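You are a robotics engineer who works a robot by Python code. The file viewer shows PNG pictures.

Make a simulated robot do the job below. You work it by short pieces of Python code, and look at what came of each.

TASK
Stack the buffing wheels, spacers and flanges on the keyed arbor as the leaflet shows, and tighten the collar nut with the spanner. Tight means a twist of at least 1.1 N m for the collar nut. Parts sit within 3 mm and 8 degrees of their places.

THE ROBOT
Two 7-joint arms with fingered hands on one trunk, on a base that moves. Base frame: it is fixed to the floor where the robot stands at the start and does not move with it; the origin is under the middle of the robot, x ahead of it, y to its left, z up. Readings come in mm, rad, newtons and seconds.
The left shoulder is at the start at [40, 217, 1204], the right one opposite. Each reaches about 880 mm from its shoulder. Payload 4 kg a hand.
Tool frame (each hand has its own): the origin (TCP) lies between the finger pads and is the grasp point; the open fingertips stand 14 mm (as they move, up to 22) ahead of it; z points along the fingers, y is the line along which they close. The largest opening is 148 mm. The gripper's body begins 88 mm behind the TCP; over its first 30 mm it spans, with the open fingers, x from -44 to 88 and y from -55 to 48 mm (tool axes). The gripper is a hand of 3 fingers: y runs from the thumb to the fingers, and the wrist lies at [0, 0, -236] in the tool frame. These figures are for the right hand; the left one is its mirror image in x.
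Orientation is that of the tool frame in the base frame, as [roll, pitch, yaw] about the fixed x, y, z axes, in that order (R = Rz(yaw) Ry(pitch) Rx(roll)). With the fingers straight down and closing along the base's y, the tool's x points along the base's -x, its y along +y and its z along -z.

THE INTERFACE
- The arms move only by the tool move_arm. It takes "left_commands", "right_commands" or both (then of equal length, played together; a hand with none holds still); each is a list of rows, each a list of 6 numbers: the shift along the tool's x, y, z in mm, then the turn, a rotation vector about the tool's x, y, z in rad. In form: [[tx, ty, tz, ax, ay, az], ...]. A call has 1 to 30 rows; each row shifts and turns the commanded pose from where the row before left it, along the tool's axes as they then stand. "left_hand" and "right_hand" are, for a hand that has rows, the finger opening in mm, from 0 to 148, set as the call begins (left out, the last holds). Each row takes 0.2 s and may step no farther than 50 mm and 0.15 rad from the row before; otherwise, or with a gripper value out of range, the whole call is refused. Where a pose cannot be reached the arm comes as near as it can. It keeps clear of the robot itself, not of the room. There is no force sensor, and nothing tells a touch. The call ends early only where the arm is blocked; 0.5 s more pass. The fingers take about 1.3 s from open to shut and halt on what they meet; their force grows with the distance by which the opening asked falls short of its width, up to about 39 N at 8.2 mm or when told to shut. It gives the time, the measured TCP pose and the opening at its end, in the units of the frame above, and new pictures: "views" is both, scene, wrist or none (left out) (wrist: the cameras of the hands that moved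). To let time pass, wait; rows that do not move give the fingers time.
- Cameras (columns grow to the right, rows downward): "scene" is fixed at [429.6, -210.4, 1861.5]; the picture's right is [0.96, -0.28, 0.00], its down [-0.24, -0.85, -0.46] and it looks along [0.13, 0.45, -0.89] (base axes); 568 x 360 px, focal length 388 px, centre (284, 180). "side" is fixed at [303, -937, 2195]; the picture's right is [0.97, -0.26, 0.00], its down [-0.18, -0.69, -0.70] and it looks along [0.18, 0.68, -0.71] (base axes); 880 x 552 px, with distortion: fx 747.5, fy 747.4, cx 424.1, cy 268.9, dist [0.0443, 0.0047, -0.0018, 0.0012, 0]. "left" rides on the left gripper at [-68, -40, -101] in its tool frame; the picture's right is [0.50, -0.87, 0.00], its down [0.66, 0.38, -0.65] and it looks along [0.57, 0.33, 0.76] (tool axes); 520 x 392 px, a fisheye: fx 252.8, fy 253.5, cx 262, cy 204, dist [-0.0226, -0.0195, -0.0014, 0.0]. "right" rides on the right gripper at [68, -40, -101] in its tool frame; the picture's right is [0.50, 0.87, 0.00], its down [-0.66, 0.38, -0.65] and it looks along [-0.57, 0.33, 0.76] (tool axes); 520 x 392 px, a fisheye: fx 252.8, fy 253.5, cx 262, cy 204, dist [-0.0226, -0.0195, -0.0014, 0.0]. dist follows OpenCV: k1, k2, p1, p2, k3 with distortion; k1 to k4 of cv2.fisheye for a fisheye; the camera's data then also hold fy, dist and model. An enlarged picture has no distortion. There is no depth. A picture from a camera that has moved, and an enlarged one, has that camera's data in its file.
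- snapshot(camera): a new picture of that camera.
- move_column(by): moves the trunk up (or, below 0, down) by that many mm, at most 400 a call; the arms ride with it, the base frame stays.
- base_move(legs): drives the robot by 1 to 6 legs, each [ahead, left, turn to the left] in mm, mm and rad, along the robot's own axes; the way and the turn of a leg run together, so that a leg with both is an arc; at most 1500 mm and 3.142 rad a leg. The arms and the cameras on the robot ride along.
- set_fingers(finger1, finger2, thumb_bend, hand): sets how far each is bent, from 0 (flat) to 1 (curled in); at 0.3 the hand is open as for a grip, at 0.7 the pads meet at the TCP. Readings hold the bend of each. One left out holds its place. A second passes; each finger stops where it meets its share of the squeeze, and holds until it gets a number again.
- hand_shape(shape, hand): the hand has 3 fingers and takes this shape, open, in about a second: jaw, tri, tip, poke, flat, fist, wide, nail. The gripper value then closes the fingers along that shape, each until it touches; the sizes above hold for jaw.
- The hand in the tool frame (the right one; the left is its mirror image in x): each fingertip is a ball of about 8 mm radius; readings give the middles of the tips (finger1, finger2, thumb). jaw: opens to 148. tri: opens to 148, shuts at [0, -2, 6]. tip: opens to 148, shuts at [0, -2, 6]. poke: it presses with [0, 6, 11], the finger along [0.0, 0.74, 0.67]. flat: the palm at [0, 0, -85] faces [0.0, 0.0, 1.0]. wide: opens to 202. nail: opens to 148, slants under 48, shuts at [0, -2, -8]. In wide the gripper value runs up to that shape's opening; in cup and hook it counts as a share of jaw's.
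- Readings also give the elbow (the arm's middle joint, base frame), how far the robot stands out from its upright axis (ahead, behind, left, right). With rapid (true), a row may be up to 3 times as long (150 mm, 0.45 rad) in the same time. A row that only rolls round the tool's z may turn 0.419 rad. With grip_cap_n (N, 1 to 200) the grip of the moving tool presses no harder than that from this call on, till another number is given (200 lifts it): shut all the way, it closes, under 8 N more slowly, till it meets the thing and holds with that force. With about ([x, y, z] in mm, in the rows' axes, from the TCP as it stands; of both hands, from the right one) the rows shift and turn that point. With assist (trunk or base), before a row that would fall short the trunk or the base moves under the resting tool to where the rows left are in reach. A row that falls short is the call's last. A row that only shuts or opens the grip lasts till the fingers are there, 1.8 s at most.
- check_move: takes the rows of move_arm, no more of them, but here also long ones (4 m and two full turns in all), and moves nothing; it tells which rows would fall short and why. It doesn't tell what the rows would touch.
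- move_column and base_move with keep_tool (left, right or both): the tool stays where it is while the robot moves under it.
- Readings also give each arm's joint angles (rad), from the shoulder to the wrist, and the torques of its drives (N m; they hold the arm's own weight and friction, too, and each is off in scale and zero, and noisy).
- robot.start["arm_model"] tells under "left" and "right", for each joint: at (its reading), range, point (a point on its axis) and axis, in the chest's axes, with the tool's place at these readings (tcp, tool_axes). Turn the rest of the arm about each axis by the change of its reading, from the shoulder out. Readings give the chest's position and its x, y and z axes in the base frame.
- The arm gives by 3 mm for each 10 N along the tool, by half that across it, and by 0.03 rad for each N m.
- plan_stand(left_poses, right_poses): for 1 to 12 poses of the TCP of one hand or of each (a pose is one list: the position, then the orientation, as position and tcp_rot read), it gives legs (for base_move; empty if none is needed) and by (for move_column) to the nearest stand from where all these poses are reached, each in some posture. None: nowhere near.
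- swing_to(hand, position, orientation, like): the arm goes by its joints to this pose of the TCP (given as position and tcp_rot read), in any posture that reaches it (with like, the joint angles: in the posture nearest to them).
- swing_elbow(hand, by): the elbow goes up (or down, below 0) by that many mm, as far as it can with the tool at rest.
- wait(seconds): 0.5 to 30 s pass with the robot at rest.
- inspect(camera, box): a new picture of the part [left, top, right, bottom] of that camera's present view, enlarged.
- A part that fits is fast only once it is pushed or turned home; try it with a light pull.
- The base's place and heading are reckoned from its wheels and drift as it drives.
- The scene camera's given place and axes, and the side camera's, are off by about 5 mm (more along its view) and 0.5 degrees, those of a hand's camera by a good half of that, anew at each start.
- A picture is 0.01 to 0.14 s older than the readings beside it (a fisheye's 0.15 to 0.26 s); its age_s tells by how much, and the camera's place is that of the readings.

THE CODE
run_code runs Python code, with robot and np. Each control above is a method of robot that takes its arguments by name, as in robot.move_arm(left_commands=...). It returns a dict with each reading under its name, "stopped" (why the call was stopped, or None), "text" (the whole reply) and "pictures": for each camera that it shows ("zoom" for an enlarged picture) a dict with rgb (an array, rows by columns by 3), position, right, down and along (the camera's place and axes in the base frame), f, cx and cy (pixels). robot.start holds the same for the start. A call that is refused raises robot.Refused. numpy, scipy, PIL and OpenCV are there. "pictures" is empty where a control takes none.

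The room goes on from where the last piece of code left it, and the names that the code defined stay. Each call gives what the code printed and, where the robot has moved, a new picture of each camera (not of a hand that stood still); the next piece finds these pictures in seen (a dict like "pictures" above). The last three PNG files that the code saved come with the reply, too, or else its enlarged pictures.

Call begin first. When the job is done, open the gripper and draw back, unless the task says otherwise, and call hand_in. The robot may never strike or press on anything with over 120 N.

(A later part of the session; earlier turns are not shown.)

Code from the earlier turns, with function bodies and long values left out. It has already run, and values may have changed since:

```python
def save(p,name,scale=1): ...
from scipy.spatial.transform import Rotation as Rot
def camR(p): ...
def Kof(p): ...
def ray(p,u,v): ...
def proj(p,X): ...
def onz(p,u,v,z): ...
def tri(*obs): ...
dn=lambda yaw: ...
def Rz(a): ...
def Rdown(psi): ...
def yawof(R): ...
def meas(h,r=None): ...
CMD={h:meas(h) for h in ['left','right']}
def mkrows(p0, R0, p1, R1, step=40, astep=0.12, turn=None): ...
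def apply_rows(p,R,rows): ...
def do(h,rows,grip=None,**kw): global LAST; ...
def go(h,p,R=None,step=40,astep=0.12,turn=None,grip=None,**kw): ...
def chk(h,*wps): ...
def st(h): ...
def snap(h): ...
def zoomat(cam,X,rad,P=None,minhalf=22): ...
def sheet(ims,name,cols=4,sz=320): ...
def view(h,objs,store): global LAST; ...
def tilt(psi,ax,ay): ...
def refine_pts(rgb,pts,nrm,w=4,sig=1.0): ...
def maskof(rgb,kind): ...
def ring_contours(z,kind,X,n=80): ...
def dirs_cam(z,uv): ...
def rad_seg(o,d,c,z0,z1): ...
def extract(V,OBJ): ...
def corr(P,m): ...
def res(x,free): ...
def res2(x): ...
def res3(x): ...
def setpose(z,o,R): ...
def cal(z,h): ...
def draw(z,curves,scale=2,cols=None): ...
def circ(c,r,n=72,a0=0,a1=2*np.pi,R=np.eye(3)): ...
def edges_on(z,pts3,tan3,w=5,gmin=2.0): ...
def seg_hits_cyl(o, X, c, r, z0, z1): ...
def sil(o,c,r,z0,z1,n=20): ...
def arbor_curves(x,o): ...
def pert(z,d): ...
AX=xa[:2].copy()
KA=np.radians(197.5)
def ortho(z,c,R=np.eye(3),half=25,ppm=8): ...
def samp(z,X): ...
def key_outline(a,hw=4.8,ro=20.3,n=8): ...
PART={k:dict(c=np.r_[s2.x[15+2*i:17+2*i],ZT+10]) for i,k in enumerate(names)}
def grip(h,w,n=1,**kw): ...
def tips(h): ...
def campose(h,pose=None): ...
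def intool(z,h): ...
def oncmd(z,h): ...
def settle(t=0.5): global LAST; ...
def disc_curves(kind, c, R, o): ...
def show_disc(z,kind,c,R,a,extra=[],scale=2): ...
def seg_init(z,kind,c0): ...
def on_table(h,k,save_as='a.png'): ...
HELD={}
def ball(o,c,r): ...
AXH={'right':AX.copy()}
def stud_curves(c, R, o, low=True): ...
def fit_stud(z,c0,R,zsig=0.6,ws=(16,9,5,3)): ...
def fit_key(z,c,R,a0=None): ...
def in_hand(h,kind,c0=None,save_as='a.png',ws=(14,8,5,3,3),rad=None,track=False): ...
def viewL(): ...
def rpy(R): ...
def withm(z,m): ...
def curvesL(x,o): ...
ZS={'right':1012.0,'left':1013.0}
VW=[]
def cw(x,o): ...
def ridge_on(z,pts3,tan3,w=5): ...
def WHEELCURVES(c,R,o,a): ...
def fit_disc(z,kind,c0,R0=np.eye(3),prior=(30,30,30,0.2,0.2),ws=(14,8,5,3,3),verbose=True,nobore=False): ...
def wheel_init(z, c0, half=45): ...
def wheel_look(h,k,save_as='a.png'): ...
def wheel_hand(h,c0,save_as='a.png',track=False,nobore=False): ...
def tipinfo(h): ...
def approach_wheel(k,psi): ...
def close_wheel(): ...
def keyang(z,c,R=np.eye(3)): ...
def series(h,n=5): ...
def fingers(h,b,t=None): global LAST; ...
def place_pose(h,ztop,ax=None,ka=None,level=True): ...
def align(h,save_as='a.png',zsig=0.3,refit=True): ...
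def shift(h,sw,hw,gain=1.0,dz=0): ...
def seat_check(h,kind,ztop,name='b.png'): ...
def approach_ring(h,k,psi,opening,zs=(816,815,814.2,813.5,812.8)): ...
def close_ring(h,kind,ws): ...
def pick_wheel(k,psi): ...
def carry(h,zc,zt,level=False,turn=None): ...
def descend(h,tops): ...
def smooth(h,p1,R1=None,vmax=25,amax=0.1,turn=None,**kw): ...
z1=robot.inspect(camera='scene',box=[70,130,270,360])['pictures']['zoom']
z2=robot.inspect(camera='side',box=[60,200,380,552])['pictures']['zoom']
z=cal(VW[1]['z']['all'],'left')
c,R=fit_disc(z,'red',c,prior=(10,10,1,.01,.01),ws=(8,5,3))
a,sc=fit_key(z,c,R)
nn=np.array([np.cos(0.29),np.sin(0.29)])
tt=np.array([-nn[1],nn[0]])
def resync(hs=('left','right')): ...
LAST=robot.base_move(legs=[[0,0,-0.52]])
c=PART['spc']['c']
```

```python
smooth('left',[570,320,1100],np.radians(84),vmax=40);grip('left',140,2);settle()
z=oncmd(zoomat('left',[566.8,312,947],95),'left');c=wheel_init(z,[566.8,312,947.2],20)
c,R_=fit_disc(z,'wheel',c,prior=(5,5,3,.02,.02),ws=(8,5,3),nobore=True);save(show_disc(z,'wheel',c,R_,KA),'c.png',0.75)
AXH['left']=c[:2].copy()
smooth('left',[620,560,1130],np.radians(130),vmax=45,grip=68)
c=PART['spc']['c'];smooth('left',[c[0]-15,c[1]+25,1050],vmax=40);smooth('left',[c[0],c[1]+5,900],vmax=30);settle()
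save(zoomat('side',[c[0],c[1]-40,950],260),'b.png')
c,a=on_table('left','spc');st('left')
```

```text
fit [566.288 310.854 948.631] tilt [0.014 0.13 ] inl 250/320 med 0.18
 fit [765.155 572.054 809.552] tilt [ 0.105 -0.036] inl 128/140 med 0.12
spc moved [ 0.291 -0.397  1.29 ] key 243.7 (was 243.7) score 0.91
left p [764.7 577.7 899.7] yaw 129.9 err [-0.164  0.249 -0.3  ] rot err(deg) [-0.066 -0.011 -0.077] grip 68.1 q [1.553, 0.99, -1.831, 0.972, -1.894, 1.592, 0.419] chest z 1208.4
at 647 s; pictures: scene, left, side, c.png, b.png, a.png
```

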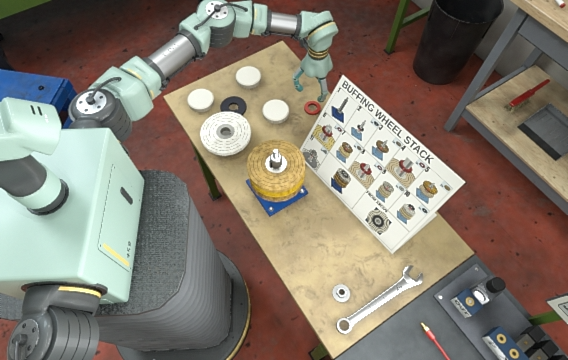

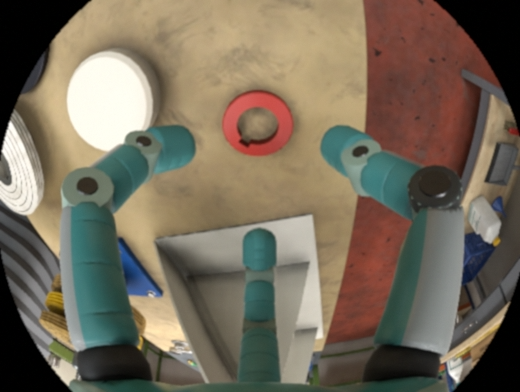

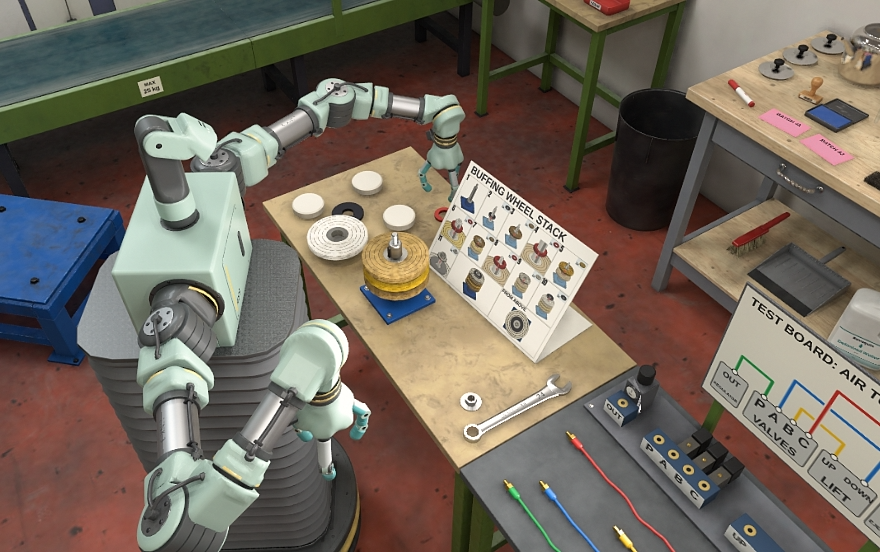

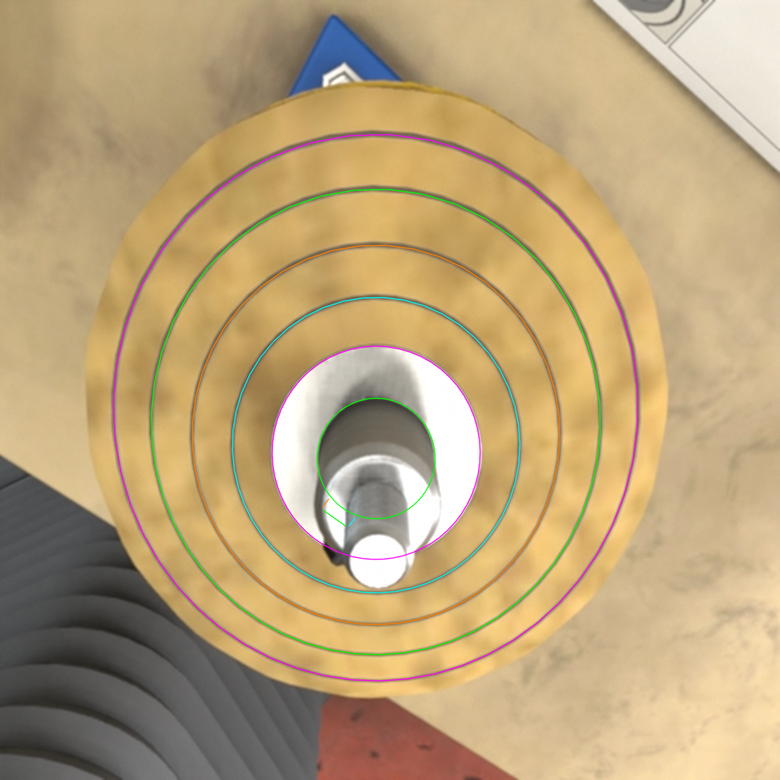

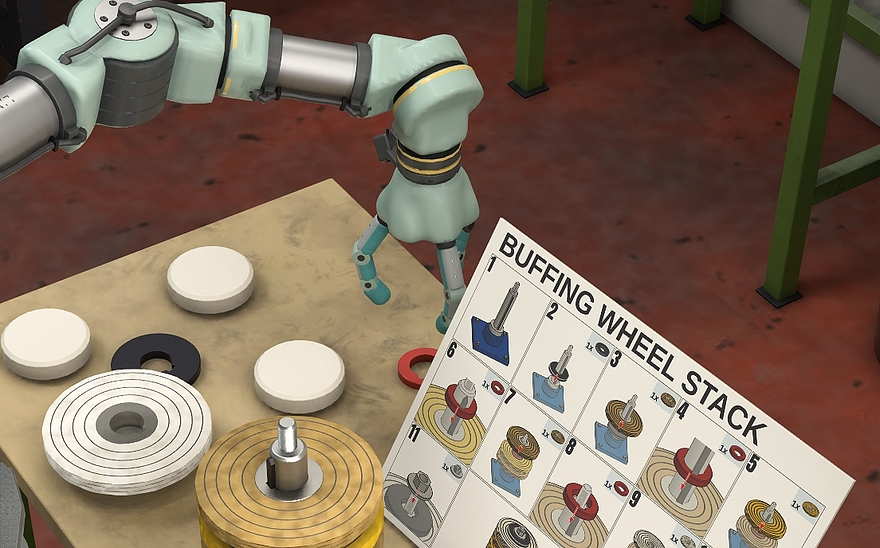

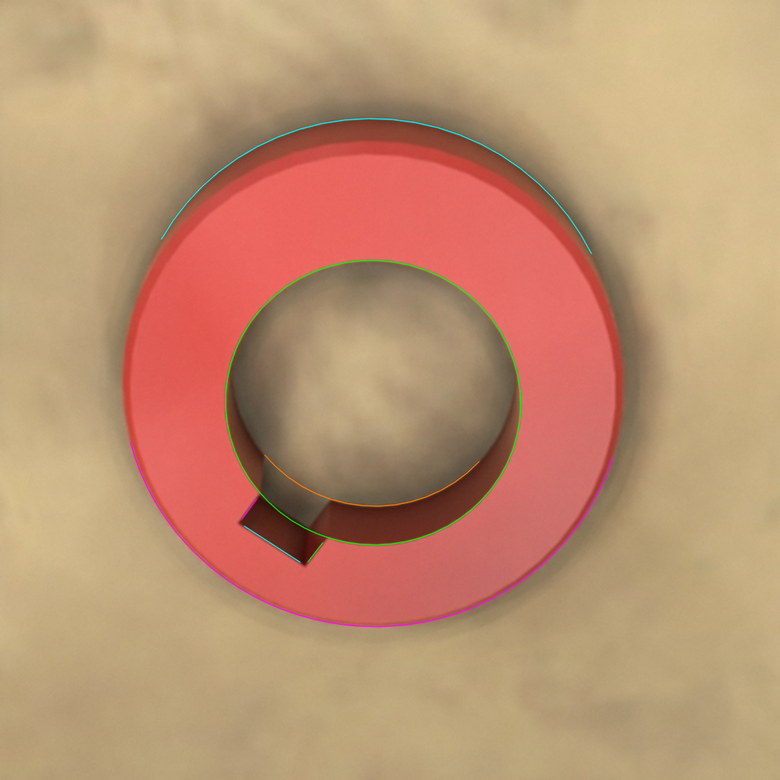

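```python
approach_ring('left','spc',np.radians(130),68,zs=(817,816,815.2,814.4,813.6,812.8))
smooth('left',CMD['left'][0]+[0,0,0.6],vmax=3)
close_ring('left','red',(58,53,49,45))
```

```text
fit [765.201 570.858 809.205] tilt [0.173 0.084] inl 119/140 med 0.18
spc moved [ 0.046 -1.196 -0.347] key 243.7 (was 243.7) score 0.91
 fit [764.997 571.378 809.077] tilt [0.212 0.193] inl 121/140 med 0.16
spc moved [-0.204  0.52  -0.128] key 243.8 (was 243.7) score 0.90
 fit [-0.384  0.919  9.914] tilt [-0.009 -0.276] inl 120/140 med 0.14
 key in hand 113.7 score 0.88
  cmd 817 meas 818.5 top in hand 9.91
 fit [-0.493  1.278  8.18 ] tilt [-0.034 -0.247] inl 116/140 med 0.14
 key in hand 113.7 score 0.88
  cmd 816 meas 815.7 top in hand 8.18
 fit [-0.201  0.386  7.517] tilt [-0.02  -0.223] inl 120/140 med 0.14
 key in hand 113.7 score 0.88
  cmd 815.2 meas 815.9 top in hand 7.52
 fit [-0.701  0.205  6.964] tilt [-0.033 -0.237] inl 119/140 med 0.14
 key in hand 113.7 score 0.88
  cmd 814.4 meas 815.0 top in hand 6.96
 fit [-0.844  0.179  6.087] tilt [-0.05  -0.232] inl 120/140 med 0.15
 key in hand 113.8 score 0.88
  cmd 813.6 meas 815.6 top in hand 6.09
 fit [-0.446  0.325  6.152] tilt [-0.073 -0.231] inl 119/140 med 0.15
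 key in hand 113.7 score 0.88
  cmd 812.8 meas 815.9 top in hand 6.15
58 grip 59.1 r [38.252 37.987 36.7  ] z [5.8 6.1 6. ] tcp [765.0, 570.9, 815.0]
53 grip 54.0 r [34.231 33.839 33.601] z [5.1 5.1 4.8] tcp [766.4, 571.7, 813.6]
49 grip 52.8 r [32.522 32.82  32.201] z [5.1 4.8 5.9] tcp [766.4, 571.7, 813.4]
45 grip 53.3 r [32.468 32.997 30.5  ] z [5.3 4.6 3.4] tcp [766.4, 571.8, 813.4]
 fit [0.877 0.87  4.745] tilt [-0.674 -0.138] inl 112/140 med 0.14
 key in hand 114.7 score 0.88
 grip 53.3 r [32.468 32.997 30.5  ] z [5.3 4.6 3.4] tcp [766.2, 571.7, 820.7]
 fit [0.78  0.927 4.727] tilt [-0.624 -0.087] inl 117/140 med 0.12
 key in hand 114.3 score 0.87
 grip 53.3 r [32.468 32.997 30.5  ] z [5.3 4.6 3.4] tcp [766.1, 571.7, 820.7]
 fit [0.887 0.98  4.683] tilt [-0.67  -0.149] inl 117/140 med 0.12
 key in hand 114.8 score 0.88
at 670 s; pictures: scene, left, side, a.png, b.png, c.png
```

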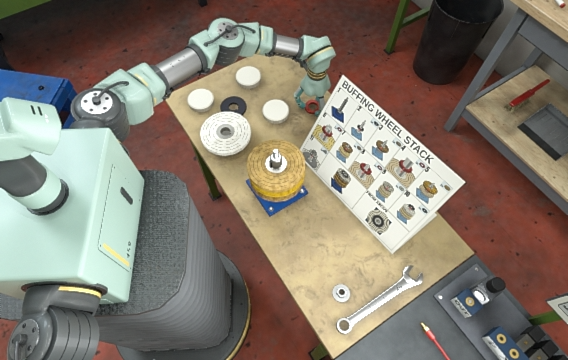

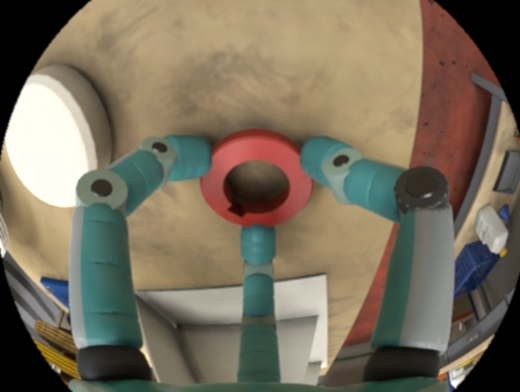

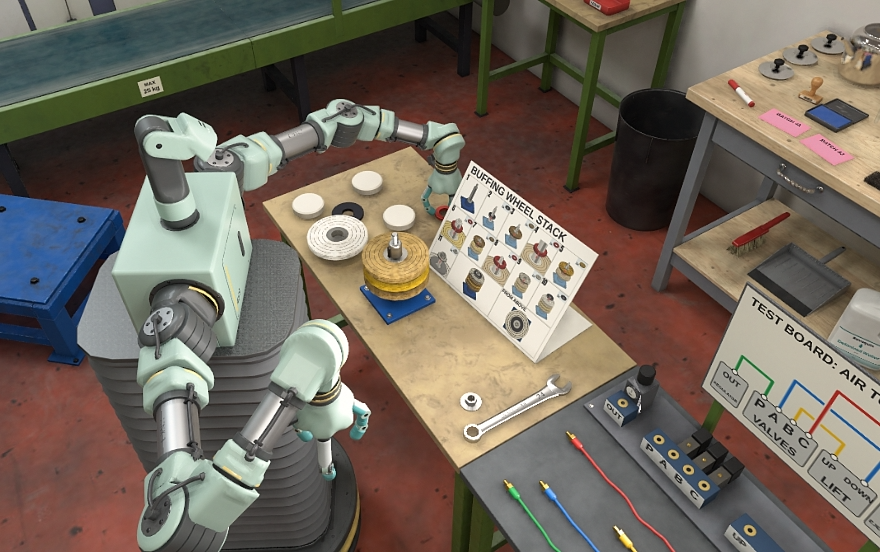

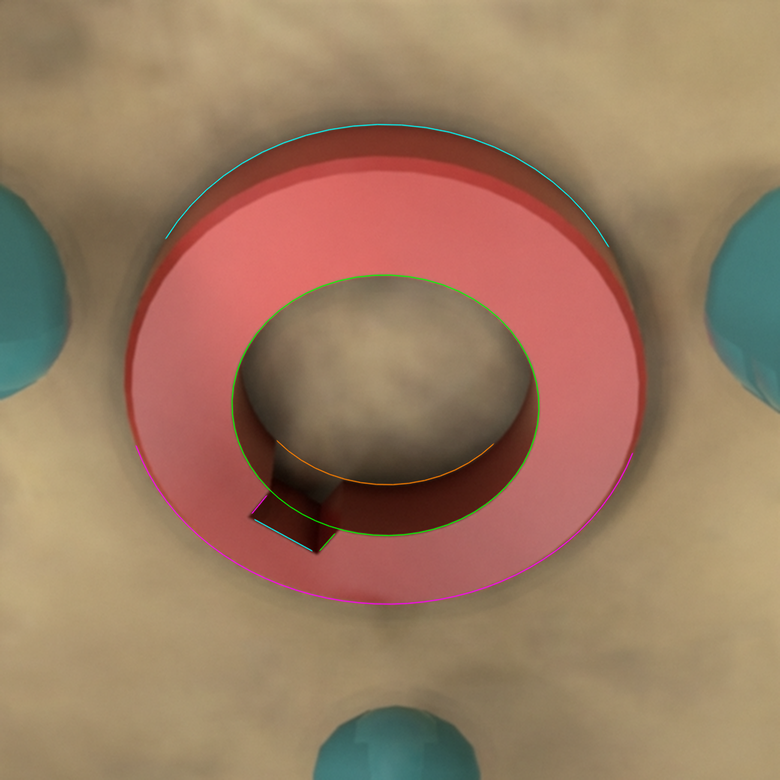

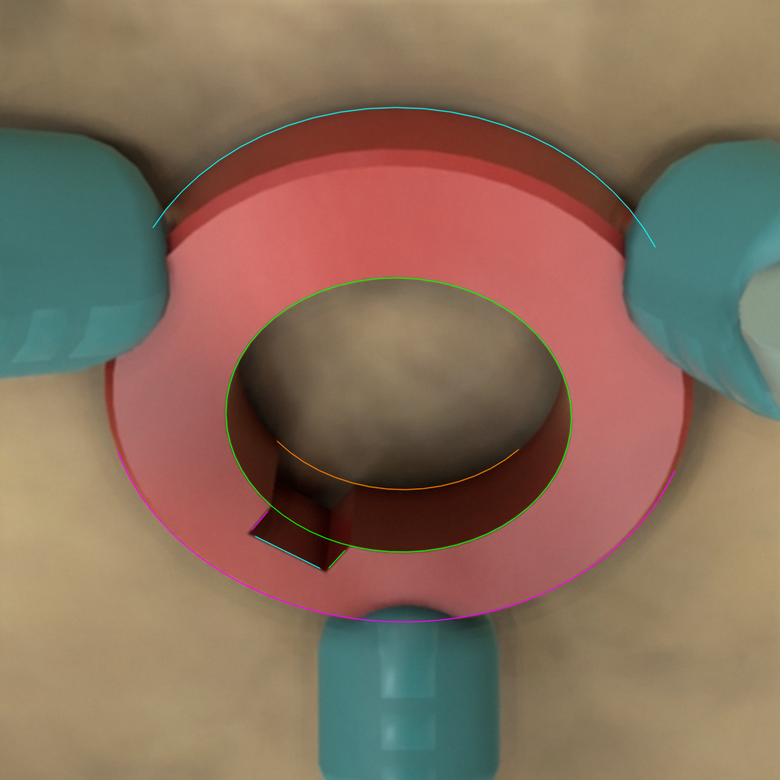

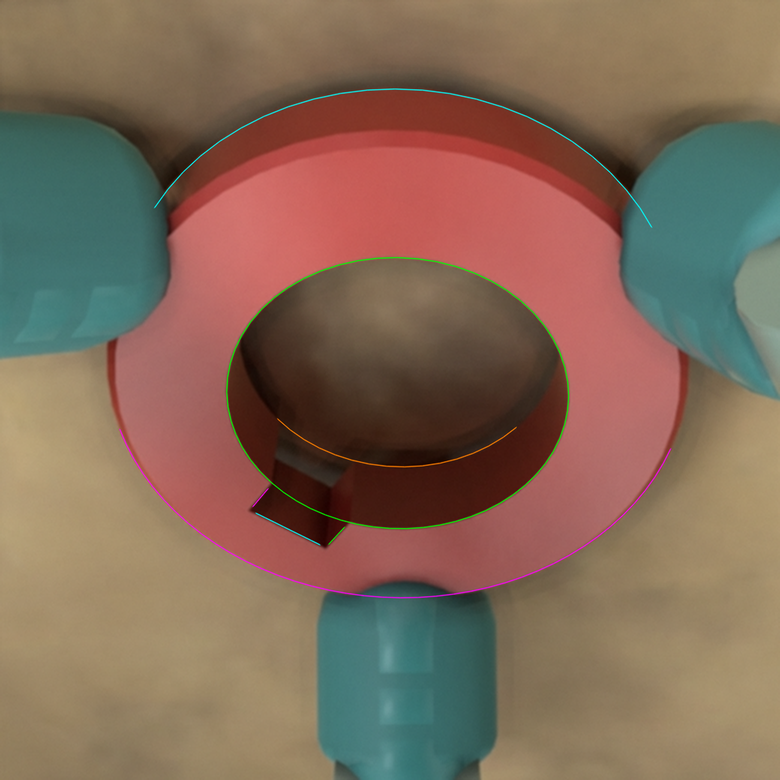

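```python
smooth('left',CMD['left'][0]+[0,5,80],vmax=25);smooth('left',[610,570,1000],vmax=35)
ZS['left']=1013.2
sw,hw=carry('left',1045,999,level=True)
shift('left',sw,hw,0.8,dz=-1.5);sw,hw=align('left',zsig=1)
```

```text
every row is in reach 82.74580649269917
 fit [0.937 0.769 4.683] tilt [-0.573  0.129] inl 124/140 med 0.15
 key in hand 114.7 score 1.00
left p [ 568.6  311.4 1002.7] yaw 82.9 err [ 1.432 -0.288 -0.983] rot err(deg) [ 0.166 -0.055  0.098] grip 53.3 q [1.759, 0.932, -1.689, 2.155, -2.056, 1.866, 0.728] chest z 1204.1
 fit [0.934 0.786 4.725] tilt [-0.595 -0.011] inl 108/140 med 0.23
 key in hand 114.5 score 1.00
 stud [ 565.896  310.562 1013.51 ] inl 58/64 bore top [566.28  310.849 998.953] offset [-0.384 -0.287] key 197.3 tilt [-0.592  0.063]
 fit [0.904 0.773 4.674] tilt [-0.712 -0.076] inl 103/140 med 0.22
 key in hand 114.5 score 1.00
 stud [ 565.82   311.22  1013.785] inl 62/64 bore top [566.027 310.656 997.58 ] offset [-0.207  0.565] key 197.3 tilt [-0.716  0.014]
at 682 s; pictures: scene, left, side, a.png
```

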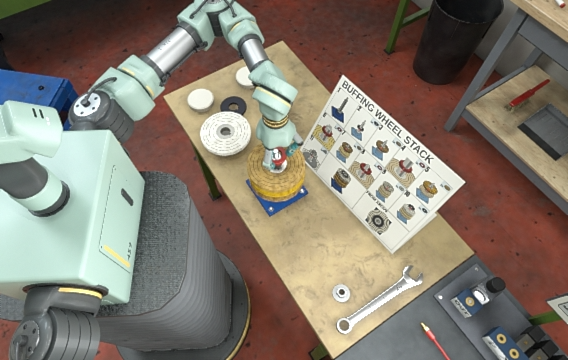

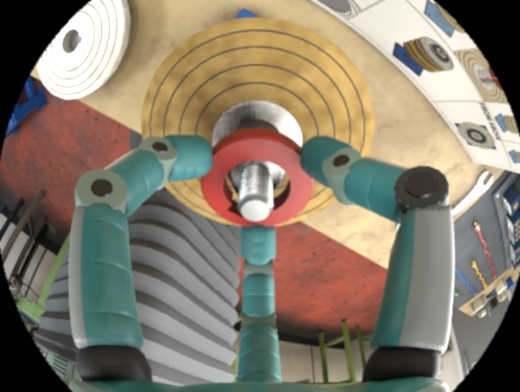

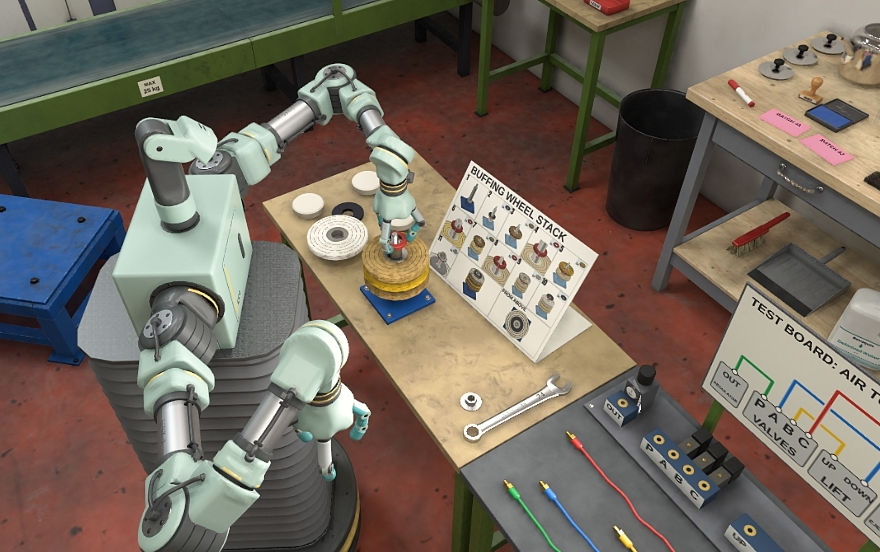

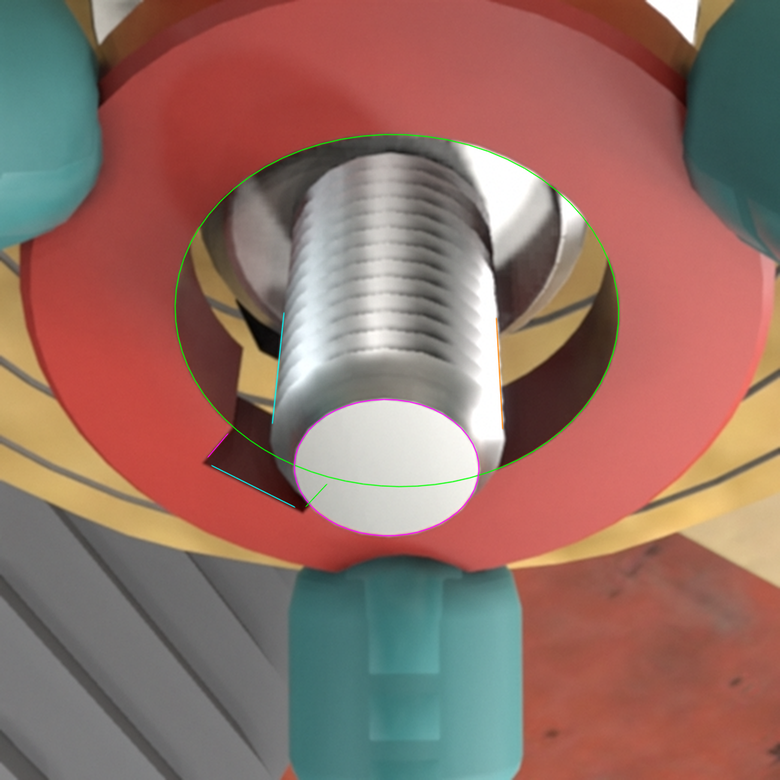

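```python
ZS['left']=1013.6
shift('left',sw,hw,0.5)
ok=descend('left',(990,983,970))
if ok:
    p,R=CMD['left'];cur=(p+R@HELD['left']['c'])[2];q=p+[0,0,961-cur];print(q)
    smooth('left',q,vmax=5);settle();st('left')
    grip('left',72,3);settle(1)
    q[2]=1080;smooth('left',q,vmax=40);settle()
    save(zoomat('left',[*AX,958],55),'b.png',1.5);save(zoomat('side',[*AX,940],110),'c.png')
```

```text
left p [566.6 312.4 995.1] yaw 82.9 err [-0.157  0.66   0.426] rot err(deg) [ 0.166 -0.055  0.098] grip 53.3 q [1.742, 0.932, -1.693, 2.162, -2.068, 1.852, 0.74] chest z 1204.1
 fit [0.933 0.766 4.732] tilt [-0.606  0.019] inl 101/140 med 0.25
 key in hand 114.5 score 1.00
 stud [ 567.268  311.775 1013.267] inl 59/64 bore top [565.895 310.908 989.946] offset [1.373 0.867] key 197.3 tilt [-0.599  0.094]
left p [566.6 310.9 986.9] yaw 82.9 err [-0.157 -0.84  -0.832] rot err(deg) [ 0.166 -0.055  0.098] grip 53.1 q [1.723, 0.932, -1.698, 2.162, -2.082, 1.838, 0.749] chest z 1204.1
 fit [0.939 0.78  4.726] tilt [-0.558  0.144] inl 98/140 med 0.28
 key in hand 114.4 score 1.00
 stud [ 566.66   311.263 1013.594] inl 62/64 bore top [565.866 310.914 982.996] offset [0.794 0.349] key 197.3 tilt [-0.535  0.212]
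left p [567.6 312.2 975. ] yaw 82.9 err [0.843 0.46  0.274] rot err(deg) [ 0.166 -0.055  0.098] grip 53.1 q [1.695, 0.932, -1.705, 2.164, -2.103, 1.815, 0.761] chest z 1204.1
 fit [1.008 0.735 4.689] tilt [-0.444 -0.009] inl 79/140 med 0.40
 key in hand 110.3 score 1.00
 stud [ 567.036  311.368 1013.249] inl 61/64 bore top [565.993 310.904 970.082] offset [1.043 0.463] key 193.2 tilt [-0.442  0.047]
[566.757 311.74  965.689]
left p [567.5 311.3 966.4] yaw 82.9 err [ 0.743 -0.44   0.711] rot err(deg) [ 0.166 -0.055  0.098] grip 53.1 q [1.674, 0.932, -1.71, 2.164, -2.117, 1.799, 0.77] chest z 1204.1
at 694 s; pictures: scene, left, side, a.png, b.png, c.png
```

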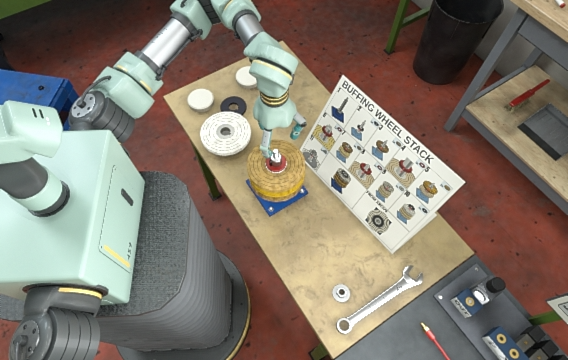

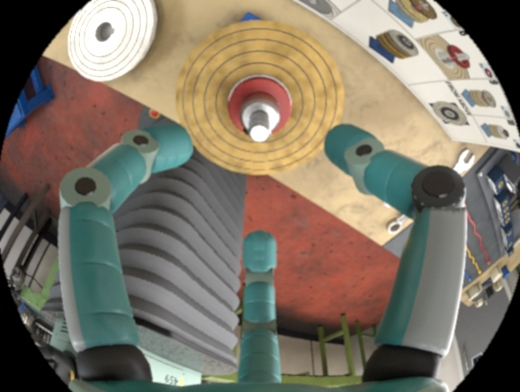

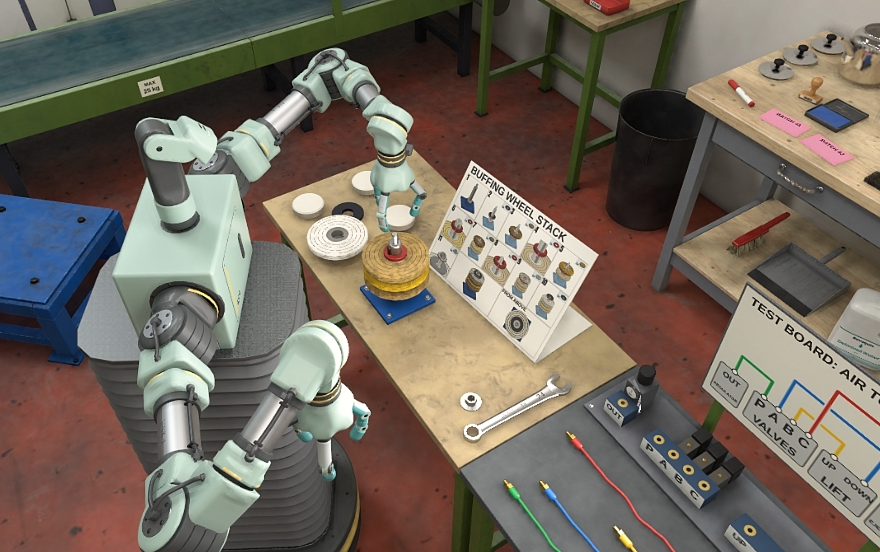

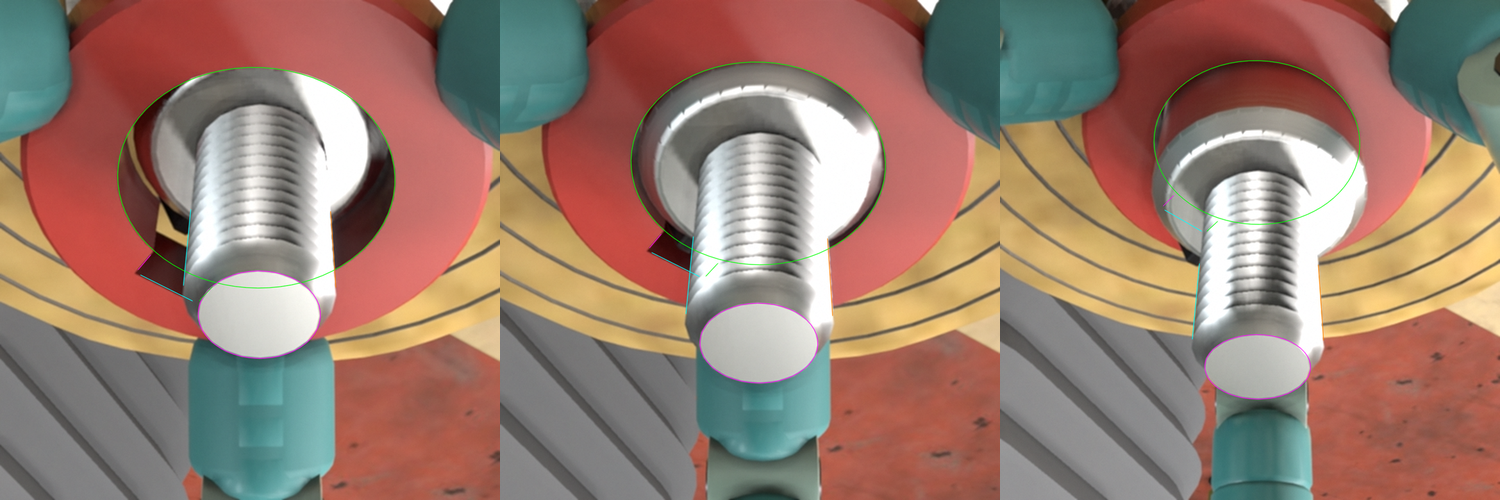

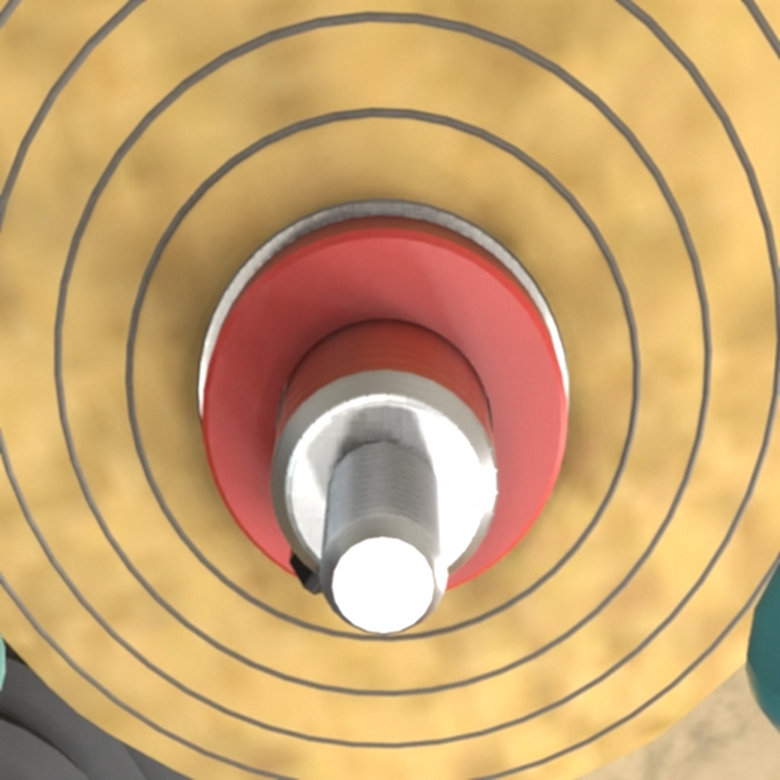

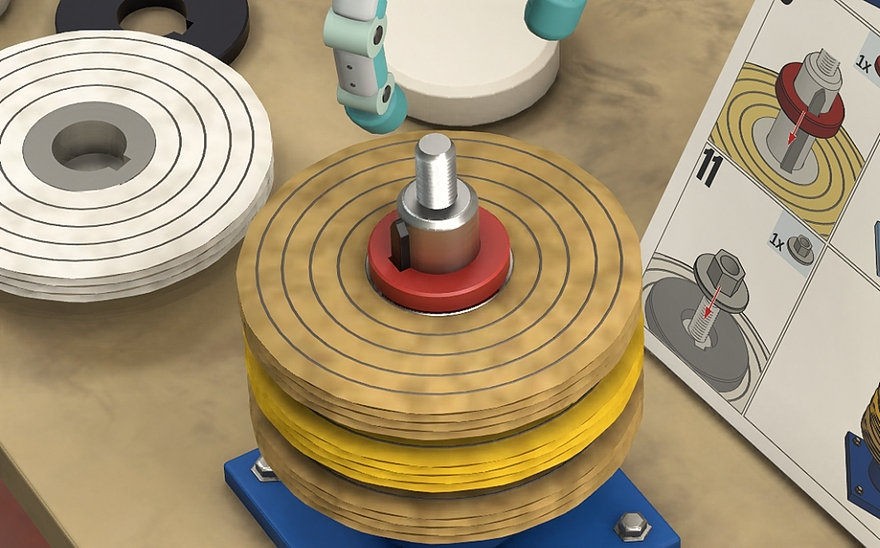

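```python
smooth('left',[566,330,1150],vmax=40)
LAST=robot.base_move(legs=[[0,0,0.52]]);print(LAST['stopped'],LAST['robot x, y, heading'],LAST['chest position'])
settle(1)
for h in ('left','right'): CMD[h]=meas(h)
resync()
LAST=robot.hand_shape(shape='wide',hand='left');fingers('left',0.15)
smooth('left',[567,312,1090],np.radians(110),vmax=40);settle()
z=oncmd(zoomat('left',[566.8,312,947],95),'left');c=wheel_init(z,[566.8,312,947.2],20)
c,R_=fit_disc(z,'wheel',c,prior=(5,5,3,.02,.02),ws=(8,5,3),nobore=True);save(show_disc(z,'wheel',c,R_,KA),'a.png',0.75)
AXH['left']=c[:2].copy();ZS['left']=c[2]+64.9
smooth('left',[460,530,1090],vmax=45)
pick_wheel('white',np.radians(200))
```

```text
None [117.6, 167.7, 0.29] [119.7, 168.0, 1204.2]
left resync [ 0.099  0.676 -0.475] [0. 0. 0.] [0.4   0.401 0.37 ]
right resync [-0.929 -0.577 -0.15 ] [0. 0. 0.] [0.38  0.19  0.559]
 fit [568.701 309.335 948.723] tilt [ 0.099 -0.072] inl 229/320 med 0.15
 fit [459.089 526.604 843.599] tilt [-0.083  0.222] inl 289/320 med 0.17
white moved [ 1.371 -3.006 -0.263] key 307.3 (was 306.5) score 0.88
 fit [458.977 526.202 843.389] tilt [-0.081  0.242] inl 291/320 med 0.19
white moved [-0.112 -0.402 -0.21 ] key 307.3 (was 307.3) score 0.89
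left p [458.8 527.5 832.9] yaw -160.1 err [-0.177  1.298  0.511] rot err(deg) [ 0.14   0.051 -0.118] grip 156.8 q [1.218, 0.885, -1.546, 1.977, -2.405, 1.719, 2.218] chest z 1203.5
 fit [458.85  526.981 843.198] tilt [-0.102  0.191] inl 286/320 med 0.22
white moved [-0.126  0.779 -0.191] key 307.3 (was 307.3) score 0.89
 grip 146.4 r [91.863 91.836 93.5  ] z [ 0.1  0.8 -1.9] tcp [458.8, 527.4, 833.0]
 grip 136.7 r [85.567 81.103 91.1  ] z [1.9 2.8 1. ] tcp [458.9, 527.8, 832.7]
 fit [ -1.155  -3.129 -11.333] tilt [ 0.386 -0.712] inl 289/320 med 0.24
 key in hand 106.6 score 0.86 hub [ -1.056  -3.049 -11.619]
 grip 136.7 r [86.454 81.103 91.1  ] z [2.1 2.8 1. ] tcp [459.4, 526.9, 839.5]
 fit [ -1.333  -2.898 -11.23 ] tilt [ 0.554 -0.842] inl 295/320 med 0.23
 key in hand 106.5 score 0.86 hub [ -1.201  -2.807 -11.473]
 grip 136.7 r [86.454 81.103 91.1  ] z [2.1 2.8 1. ] tcp [459.3, 526.9, 839.5]
 fit [ -1.327  -2.89  -11.215] tilt [ 0.544 -0.849] inl 291/320 med 0.24
 key in hand 106.5 score 0.86 hub [ -1.199  -2.808 -11.468]
at 734 s; pictures: scene, right, left, side, a.png, b.png, c.png
```

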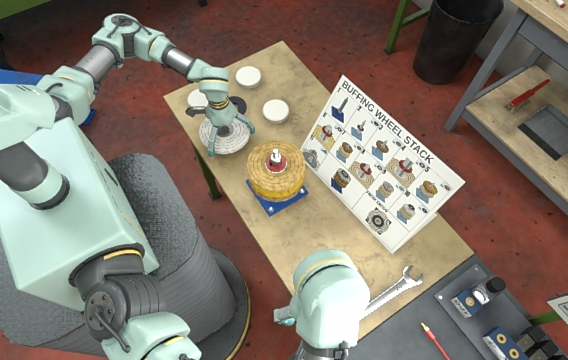

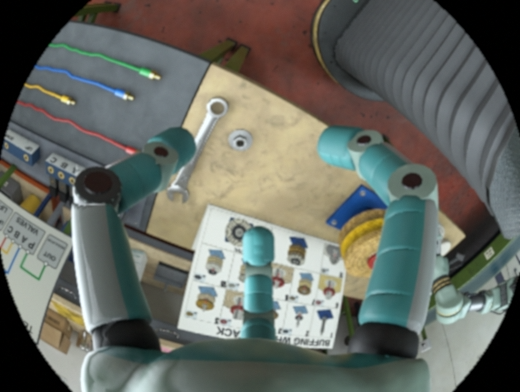

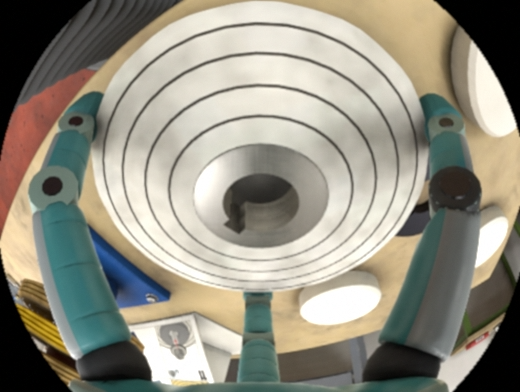

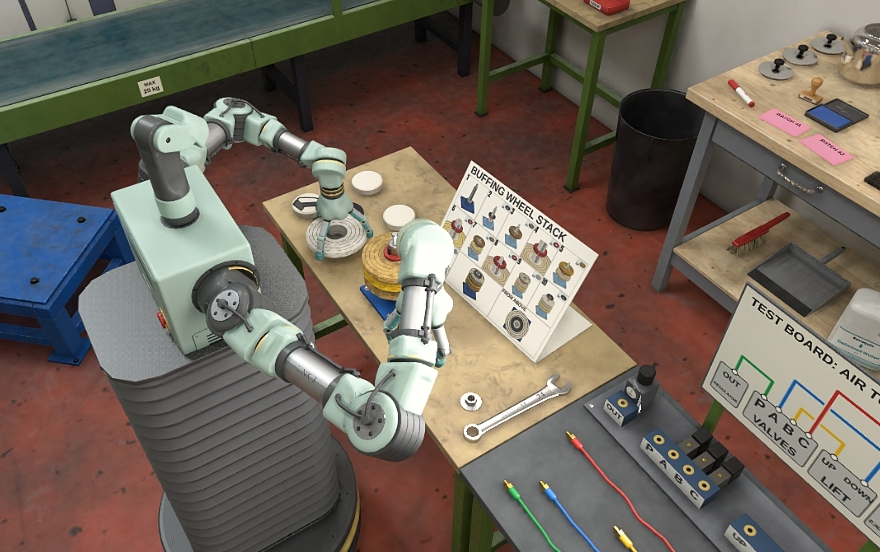

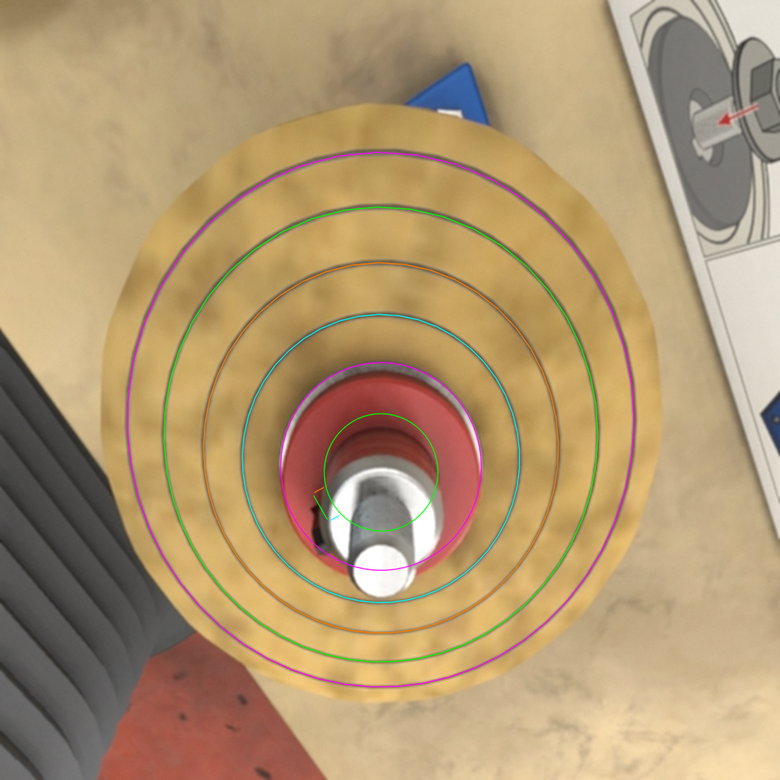

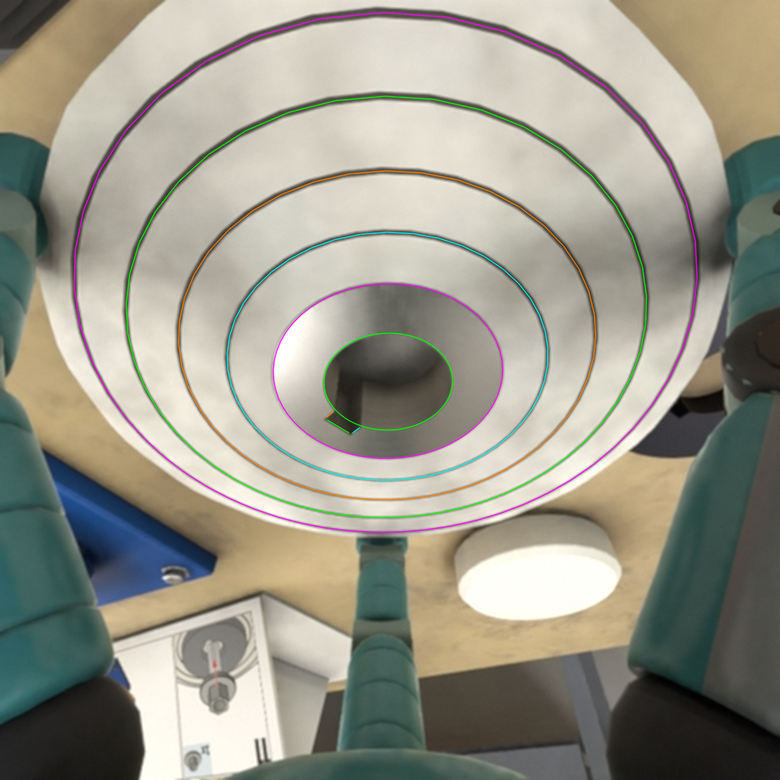

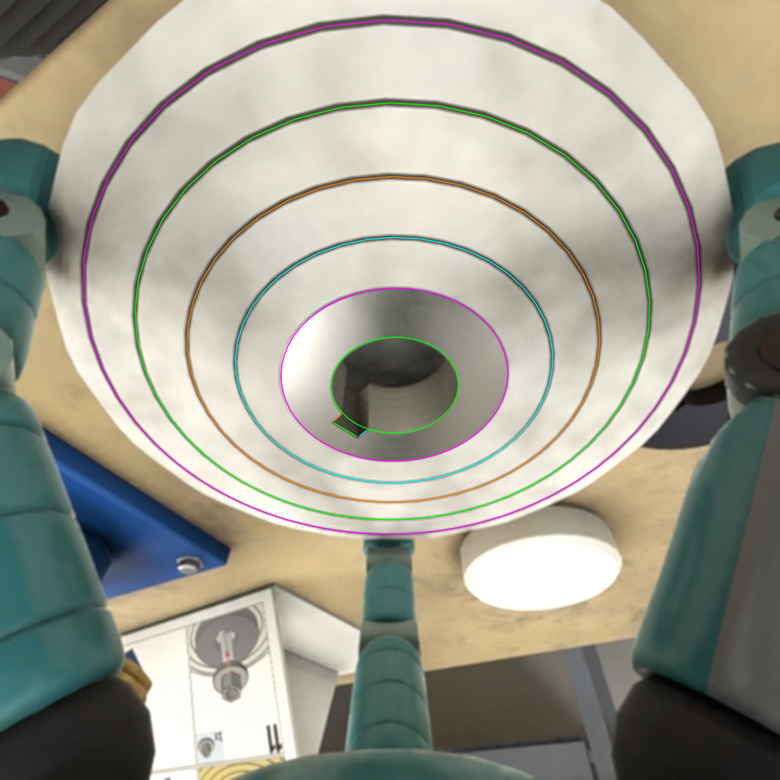

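```python
ZS['left']=1013.0
sw,hw=carry('left',1056,1009)
shift('left',sw,hw,0.8,dz=-1.5);sw,hw=align('left',zsig=1)
if np.linalg.norm((sw-hw)[:2])>0.8: shift('left',sw,hw,0.6);sw,hw=align('left',zsig=1)
assert np.linalg.norm((sw-hw)[:2])<1.0
ZS['left']=sw[2];shift('left',sw,hw,0.5)
ok=descend('left',(1000,991,980))
```

```text
every row is in reach 90.97922223094784
 fit [ -1.449  -2.874 -11.086] tilt [ 0.579 -0.827] inl 285/320 med 0.21
 key in hand 106.6 score 1.00 hub [ -1.263  -2.849 -11.31 ]
left p [565.2 308.5 998.4] yaw 91.1 err [-0.765  0.819  0.492] rot err(deg) [0.252 0.148 0.146] grip 136.6 q [1.703, 0.265, -1.653, 1.712, -2.019, 1.799, 0.611] chest z 1204.1
 fit [ -1.465  -2.887 -11.111] tilt [ 0.607 -0.822] inl 298/320 med 0.23
 key in hand 106.5 score 1.00 hub [ -1.29   -2.878 -11.326]
 stud [ 568.173  308.163 1013.05 ] inl 58/64 bore top [ 568.711  309.137 1009.186] offset [-0.538 -0.974] key 197.5 tilt [0.029 0.006]
 fit [ -1.466  -2.885 -11.097] tilt [ 0.589 -0.843] inl 287/320 med 0.22
 key in hand 106.5 score 1.00 hub [ -1.288  -2.88  -11.323]
 stud [ 567.891  308.881 1013.491] inl 59/64 bore top [ 568.26   308.369 1007.685] offset [-0.369  0.511] key 197.5 tilt [ 0.011 -0.016]
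left p [565.7 307.5 987.8] yaw 91.1 err [ 0.349  0.343 -1.096] rot err(deg) [0.252 0.148 0.146] grip 136.6 q [1.686, 0.262, -1.662, 1.714, -2.033, 1.785, 0.621] chest z 1204.1
 fit [ -1.472  -2.887 -11.064] tilt [ 0.624 -0.813] inl 286/320 med 0.24
 key in hand 106.7 score 1.00 hub [ -1.358  -2.89  -11.319]
 stud [ 567.137  308.428 1013.522] inl 59/64 bore top [ 568.092  308.629 1000.13 ] offset [-0.956 -0.2  ] key 197.7 tilt [0.045 0.015]
left p [566.  307.2 979. ] yaw 91.1 err [ 0.649  0.043 -0.93 ] rot err(deg) [0.252 0.148 0.146] grip 136.7 q [1.669, 0.26, -1.669, 1.716, -2.046, 1.772, 0.63] chest z 1204.1
 fit [ -1.598  -2.877 -11.057] tilt [ 0.688 -0.854] inl 279/320 med 0.22
 key in hand 106.8 score 1.00 hub [ -1.398  -2.853 -11.159]
 stud [ 567.074  308.574 1013.7  ] inl 53/64 bore top [568.04  308.756 991.063] offset [-0.967 -0.182] key 197.7 tilt [ 0.11  -0.025]
left p [566.  307.5 967.9] yaw 91.1 err [ 0.649  0.343 -1.039] rot err(deg) [0.252 0.148 0.146] grip 137.0 q [1.649, 0.262, -1.677, 1.717, -2.058, 1.758, 0.641] chest z 1204.1
 fit [ -1.609  -2.919 -11.007] tilt [ 0.725 -0.88 ] inl 264/320 med 0.22
 key in hand 106.9 score 1.00 hub [ -1.557  -2.93  -11.33 ]
 stud [ 567.307  308.311 1013.641] inl 53/64 bore top [568.071 308.797 980.078] offset [-0.763 -0.486] key 197.9 tilt [ 0.147 -0.051]
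at 751 s; pictures: scene, left, side, a.png
```

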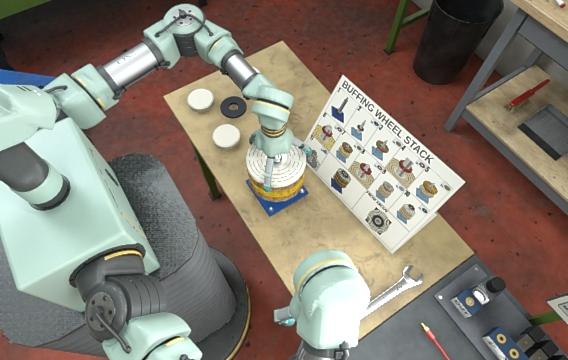

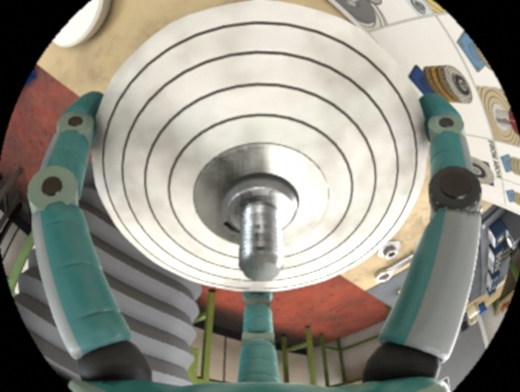

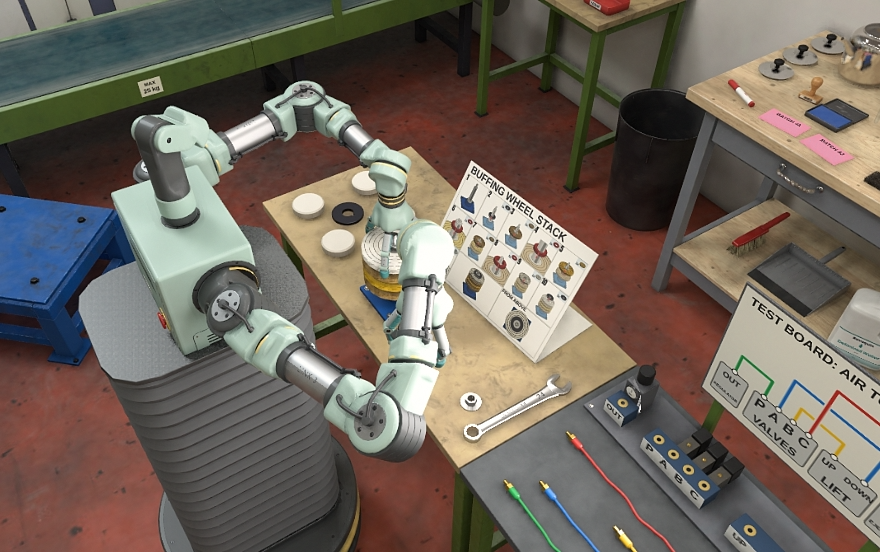

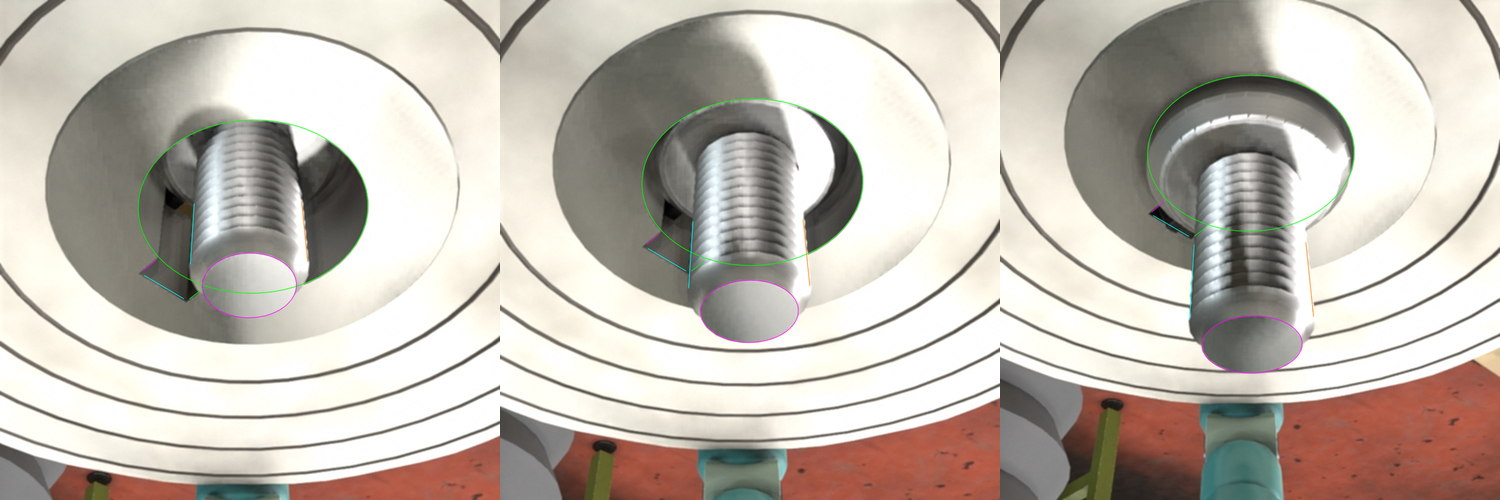

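```python
fingers('left',0.15);settle(1)
q=CMD['left'][0].copy();q[2]=1085;smooth('left',q,vmax=40);settle()
c=seat_check('left','wheel',978.6,'c.png');AXH['left']=np.array([567.2,308.5]);ZS['left']=1013.6
LAST=robot.hand_shape(shape='tri',hand='left');grip('left',104,2)
PART['fl1']['c']=np.array([506.5,645,808.6])
smooth('left',[506,645,1050],np.radians(180),vmax=45,amax=0.14);smooth('left',[506,645,900],vmax=40)
approach_ring('left','fl1',np.radians(180),102,zs=(816,815.2,814.4,813.6,812.8,812))
```

```text
fit [568.769 309.346 978.967] tilt [0.02  0.053] inl 219/320 med 0.05
 fit [506.976 645.864 809.348] tilt [-0.179  0.205] inl 127/140 med 0.15
fl1 moved [0.476 0.864 0.748] key 314.2 (was 314.4) score 0.90
 fit [506.413 646.007 808.401] tilt [-0.222  0.185] inl 127/140 med 0.15
fl1 moved [-0.563  0.144 -0.948] key 314.2 (was 314.2) score 0.91
 fit [ 0.65  -0.754  7.814] tilt [ 0.299 -0.048] inl 128/140 med 0.18
 key in hand 134.1 score 0.91
  cmd 816 meas 816.2 top in hand 7.81
 fit [ 0.623 -0.282  7.594] tilt [ 0.32  -0.032] inl 131/140 med 0.17
 key in hand 134.1 score 0.91
  cmd 815.2 meas 815.9 top in hand 7.59
at 770 s; pictures: scene, left, side, c.png, a.png, b.png
```

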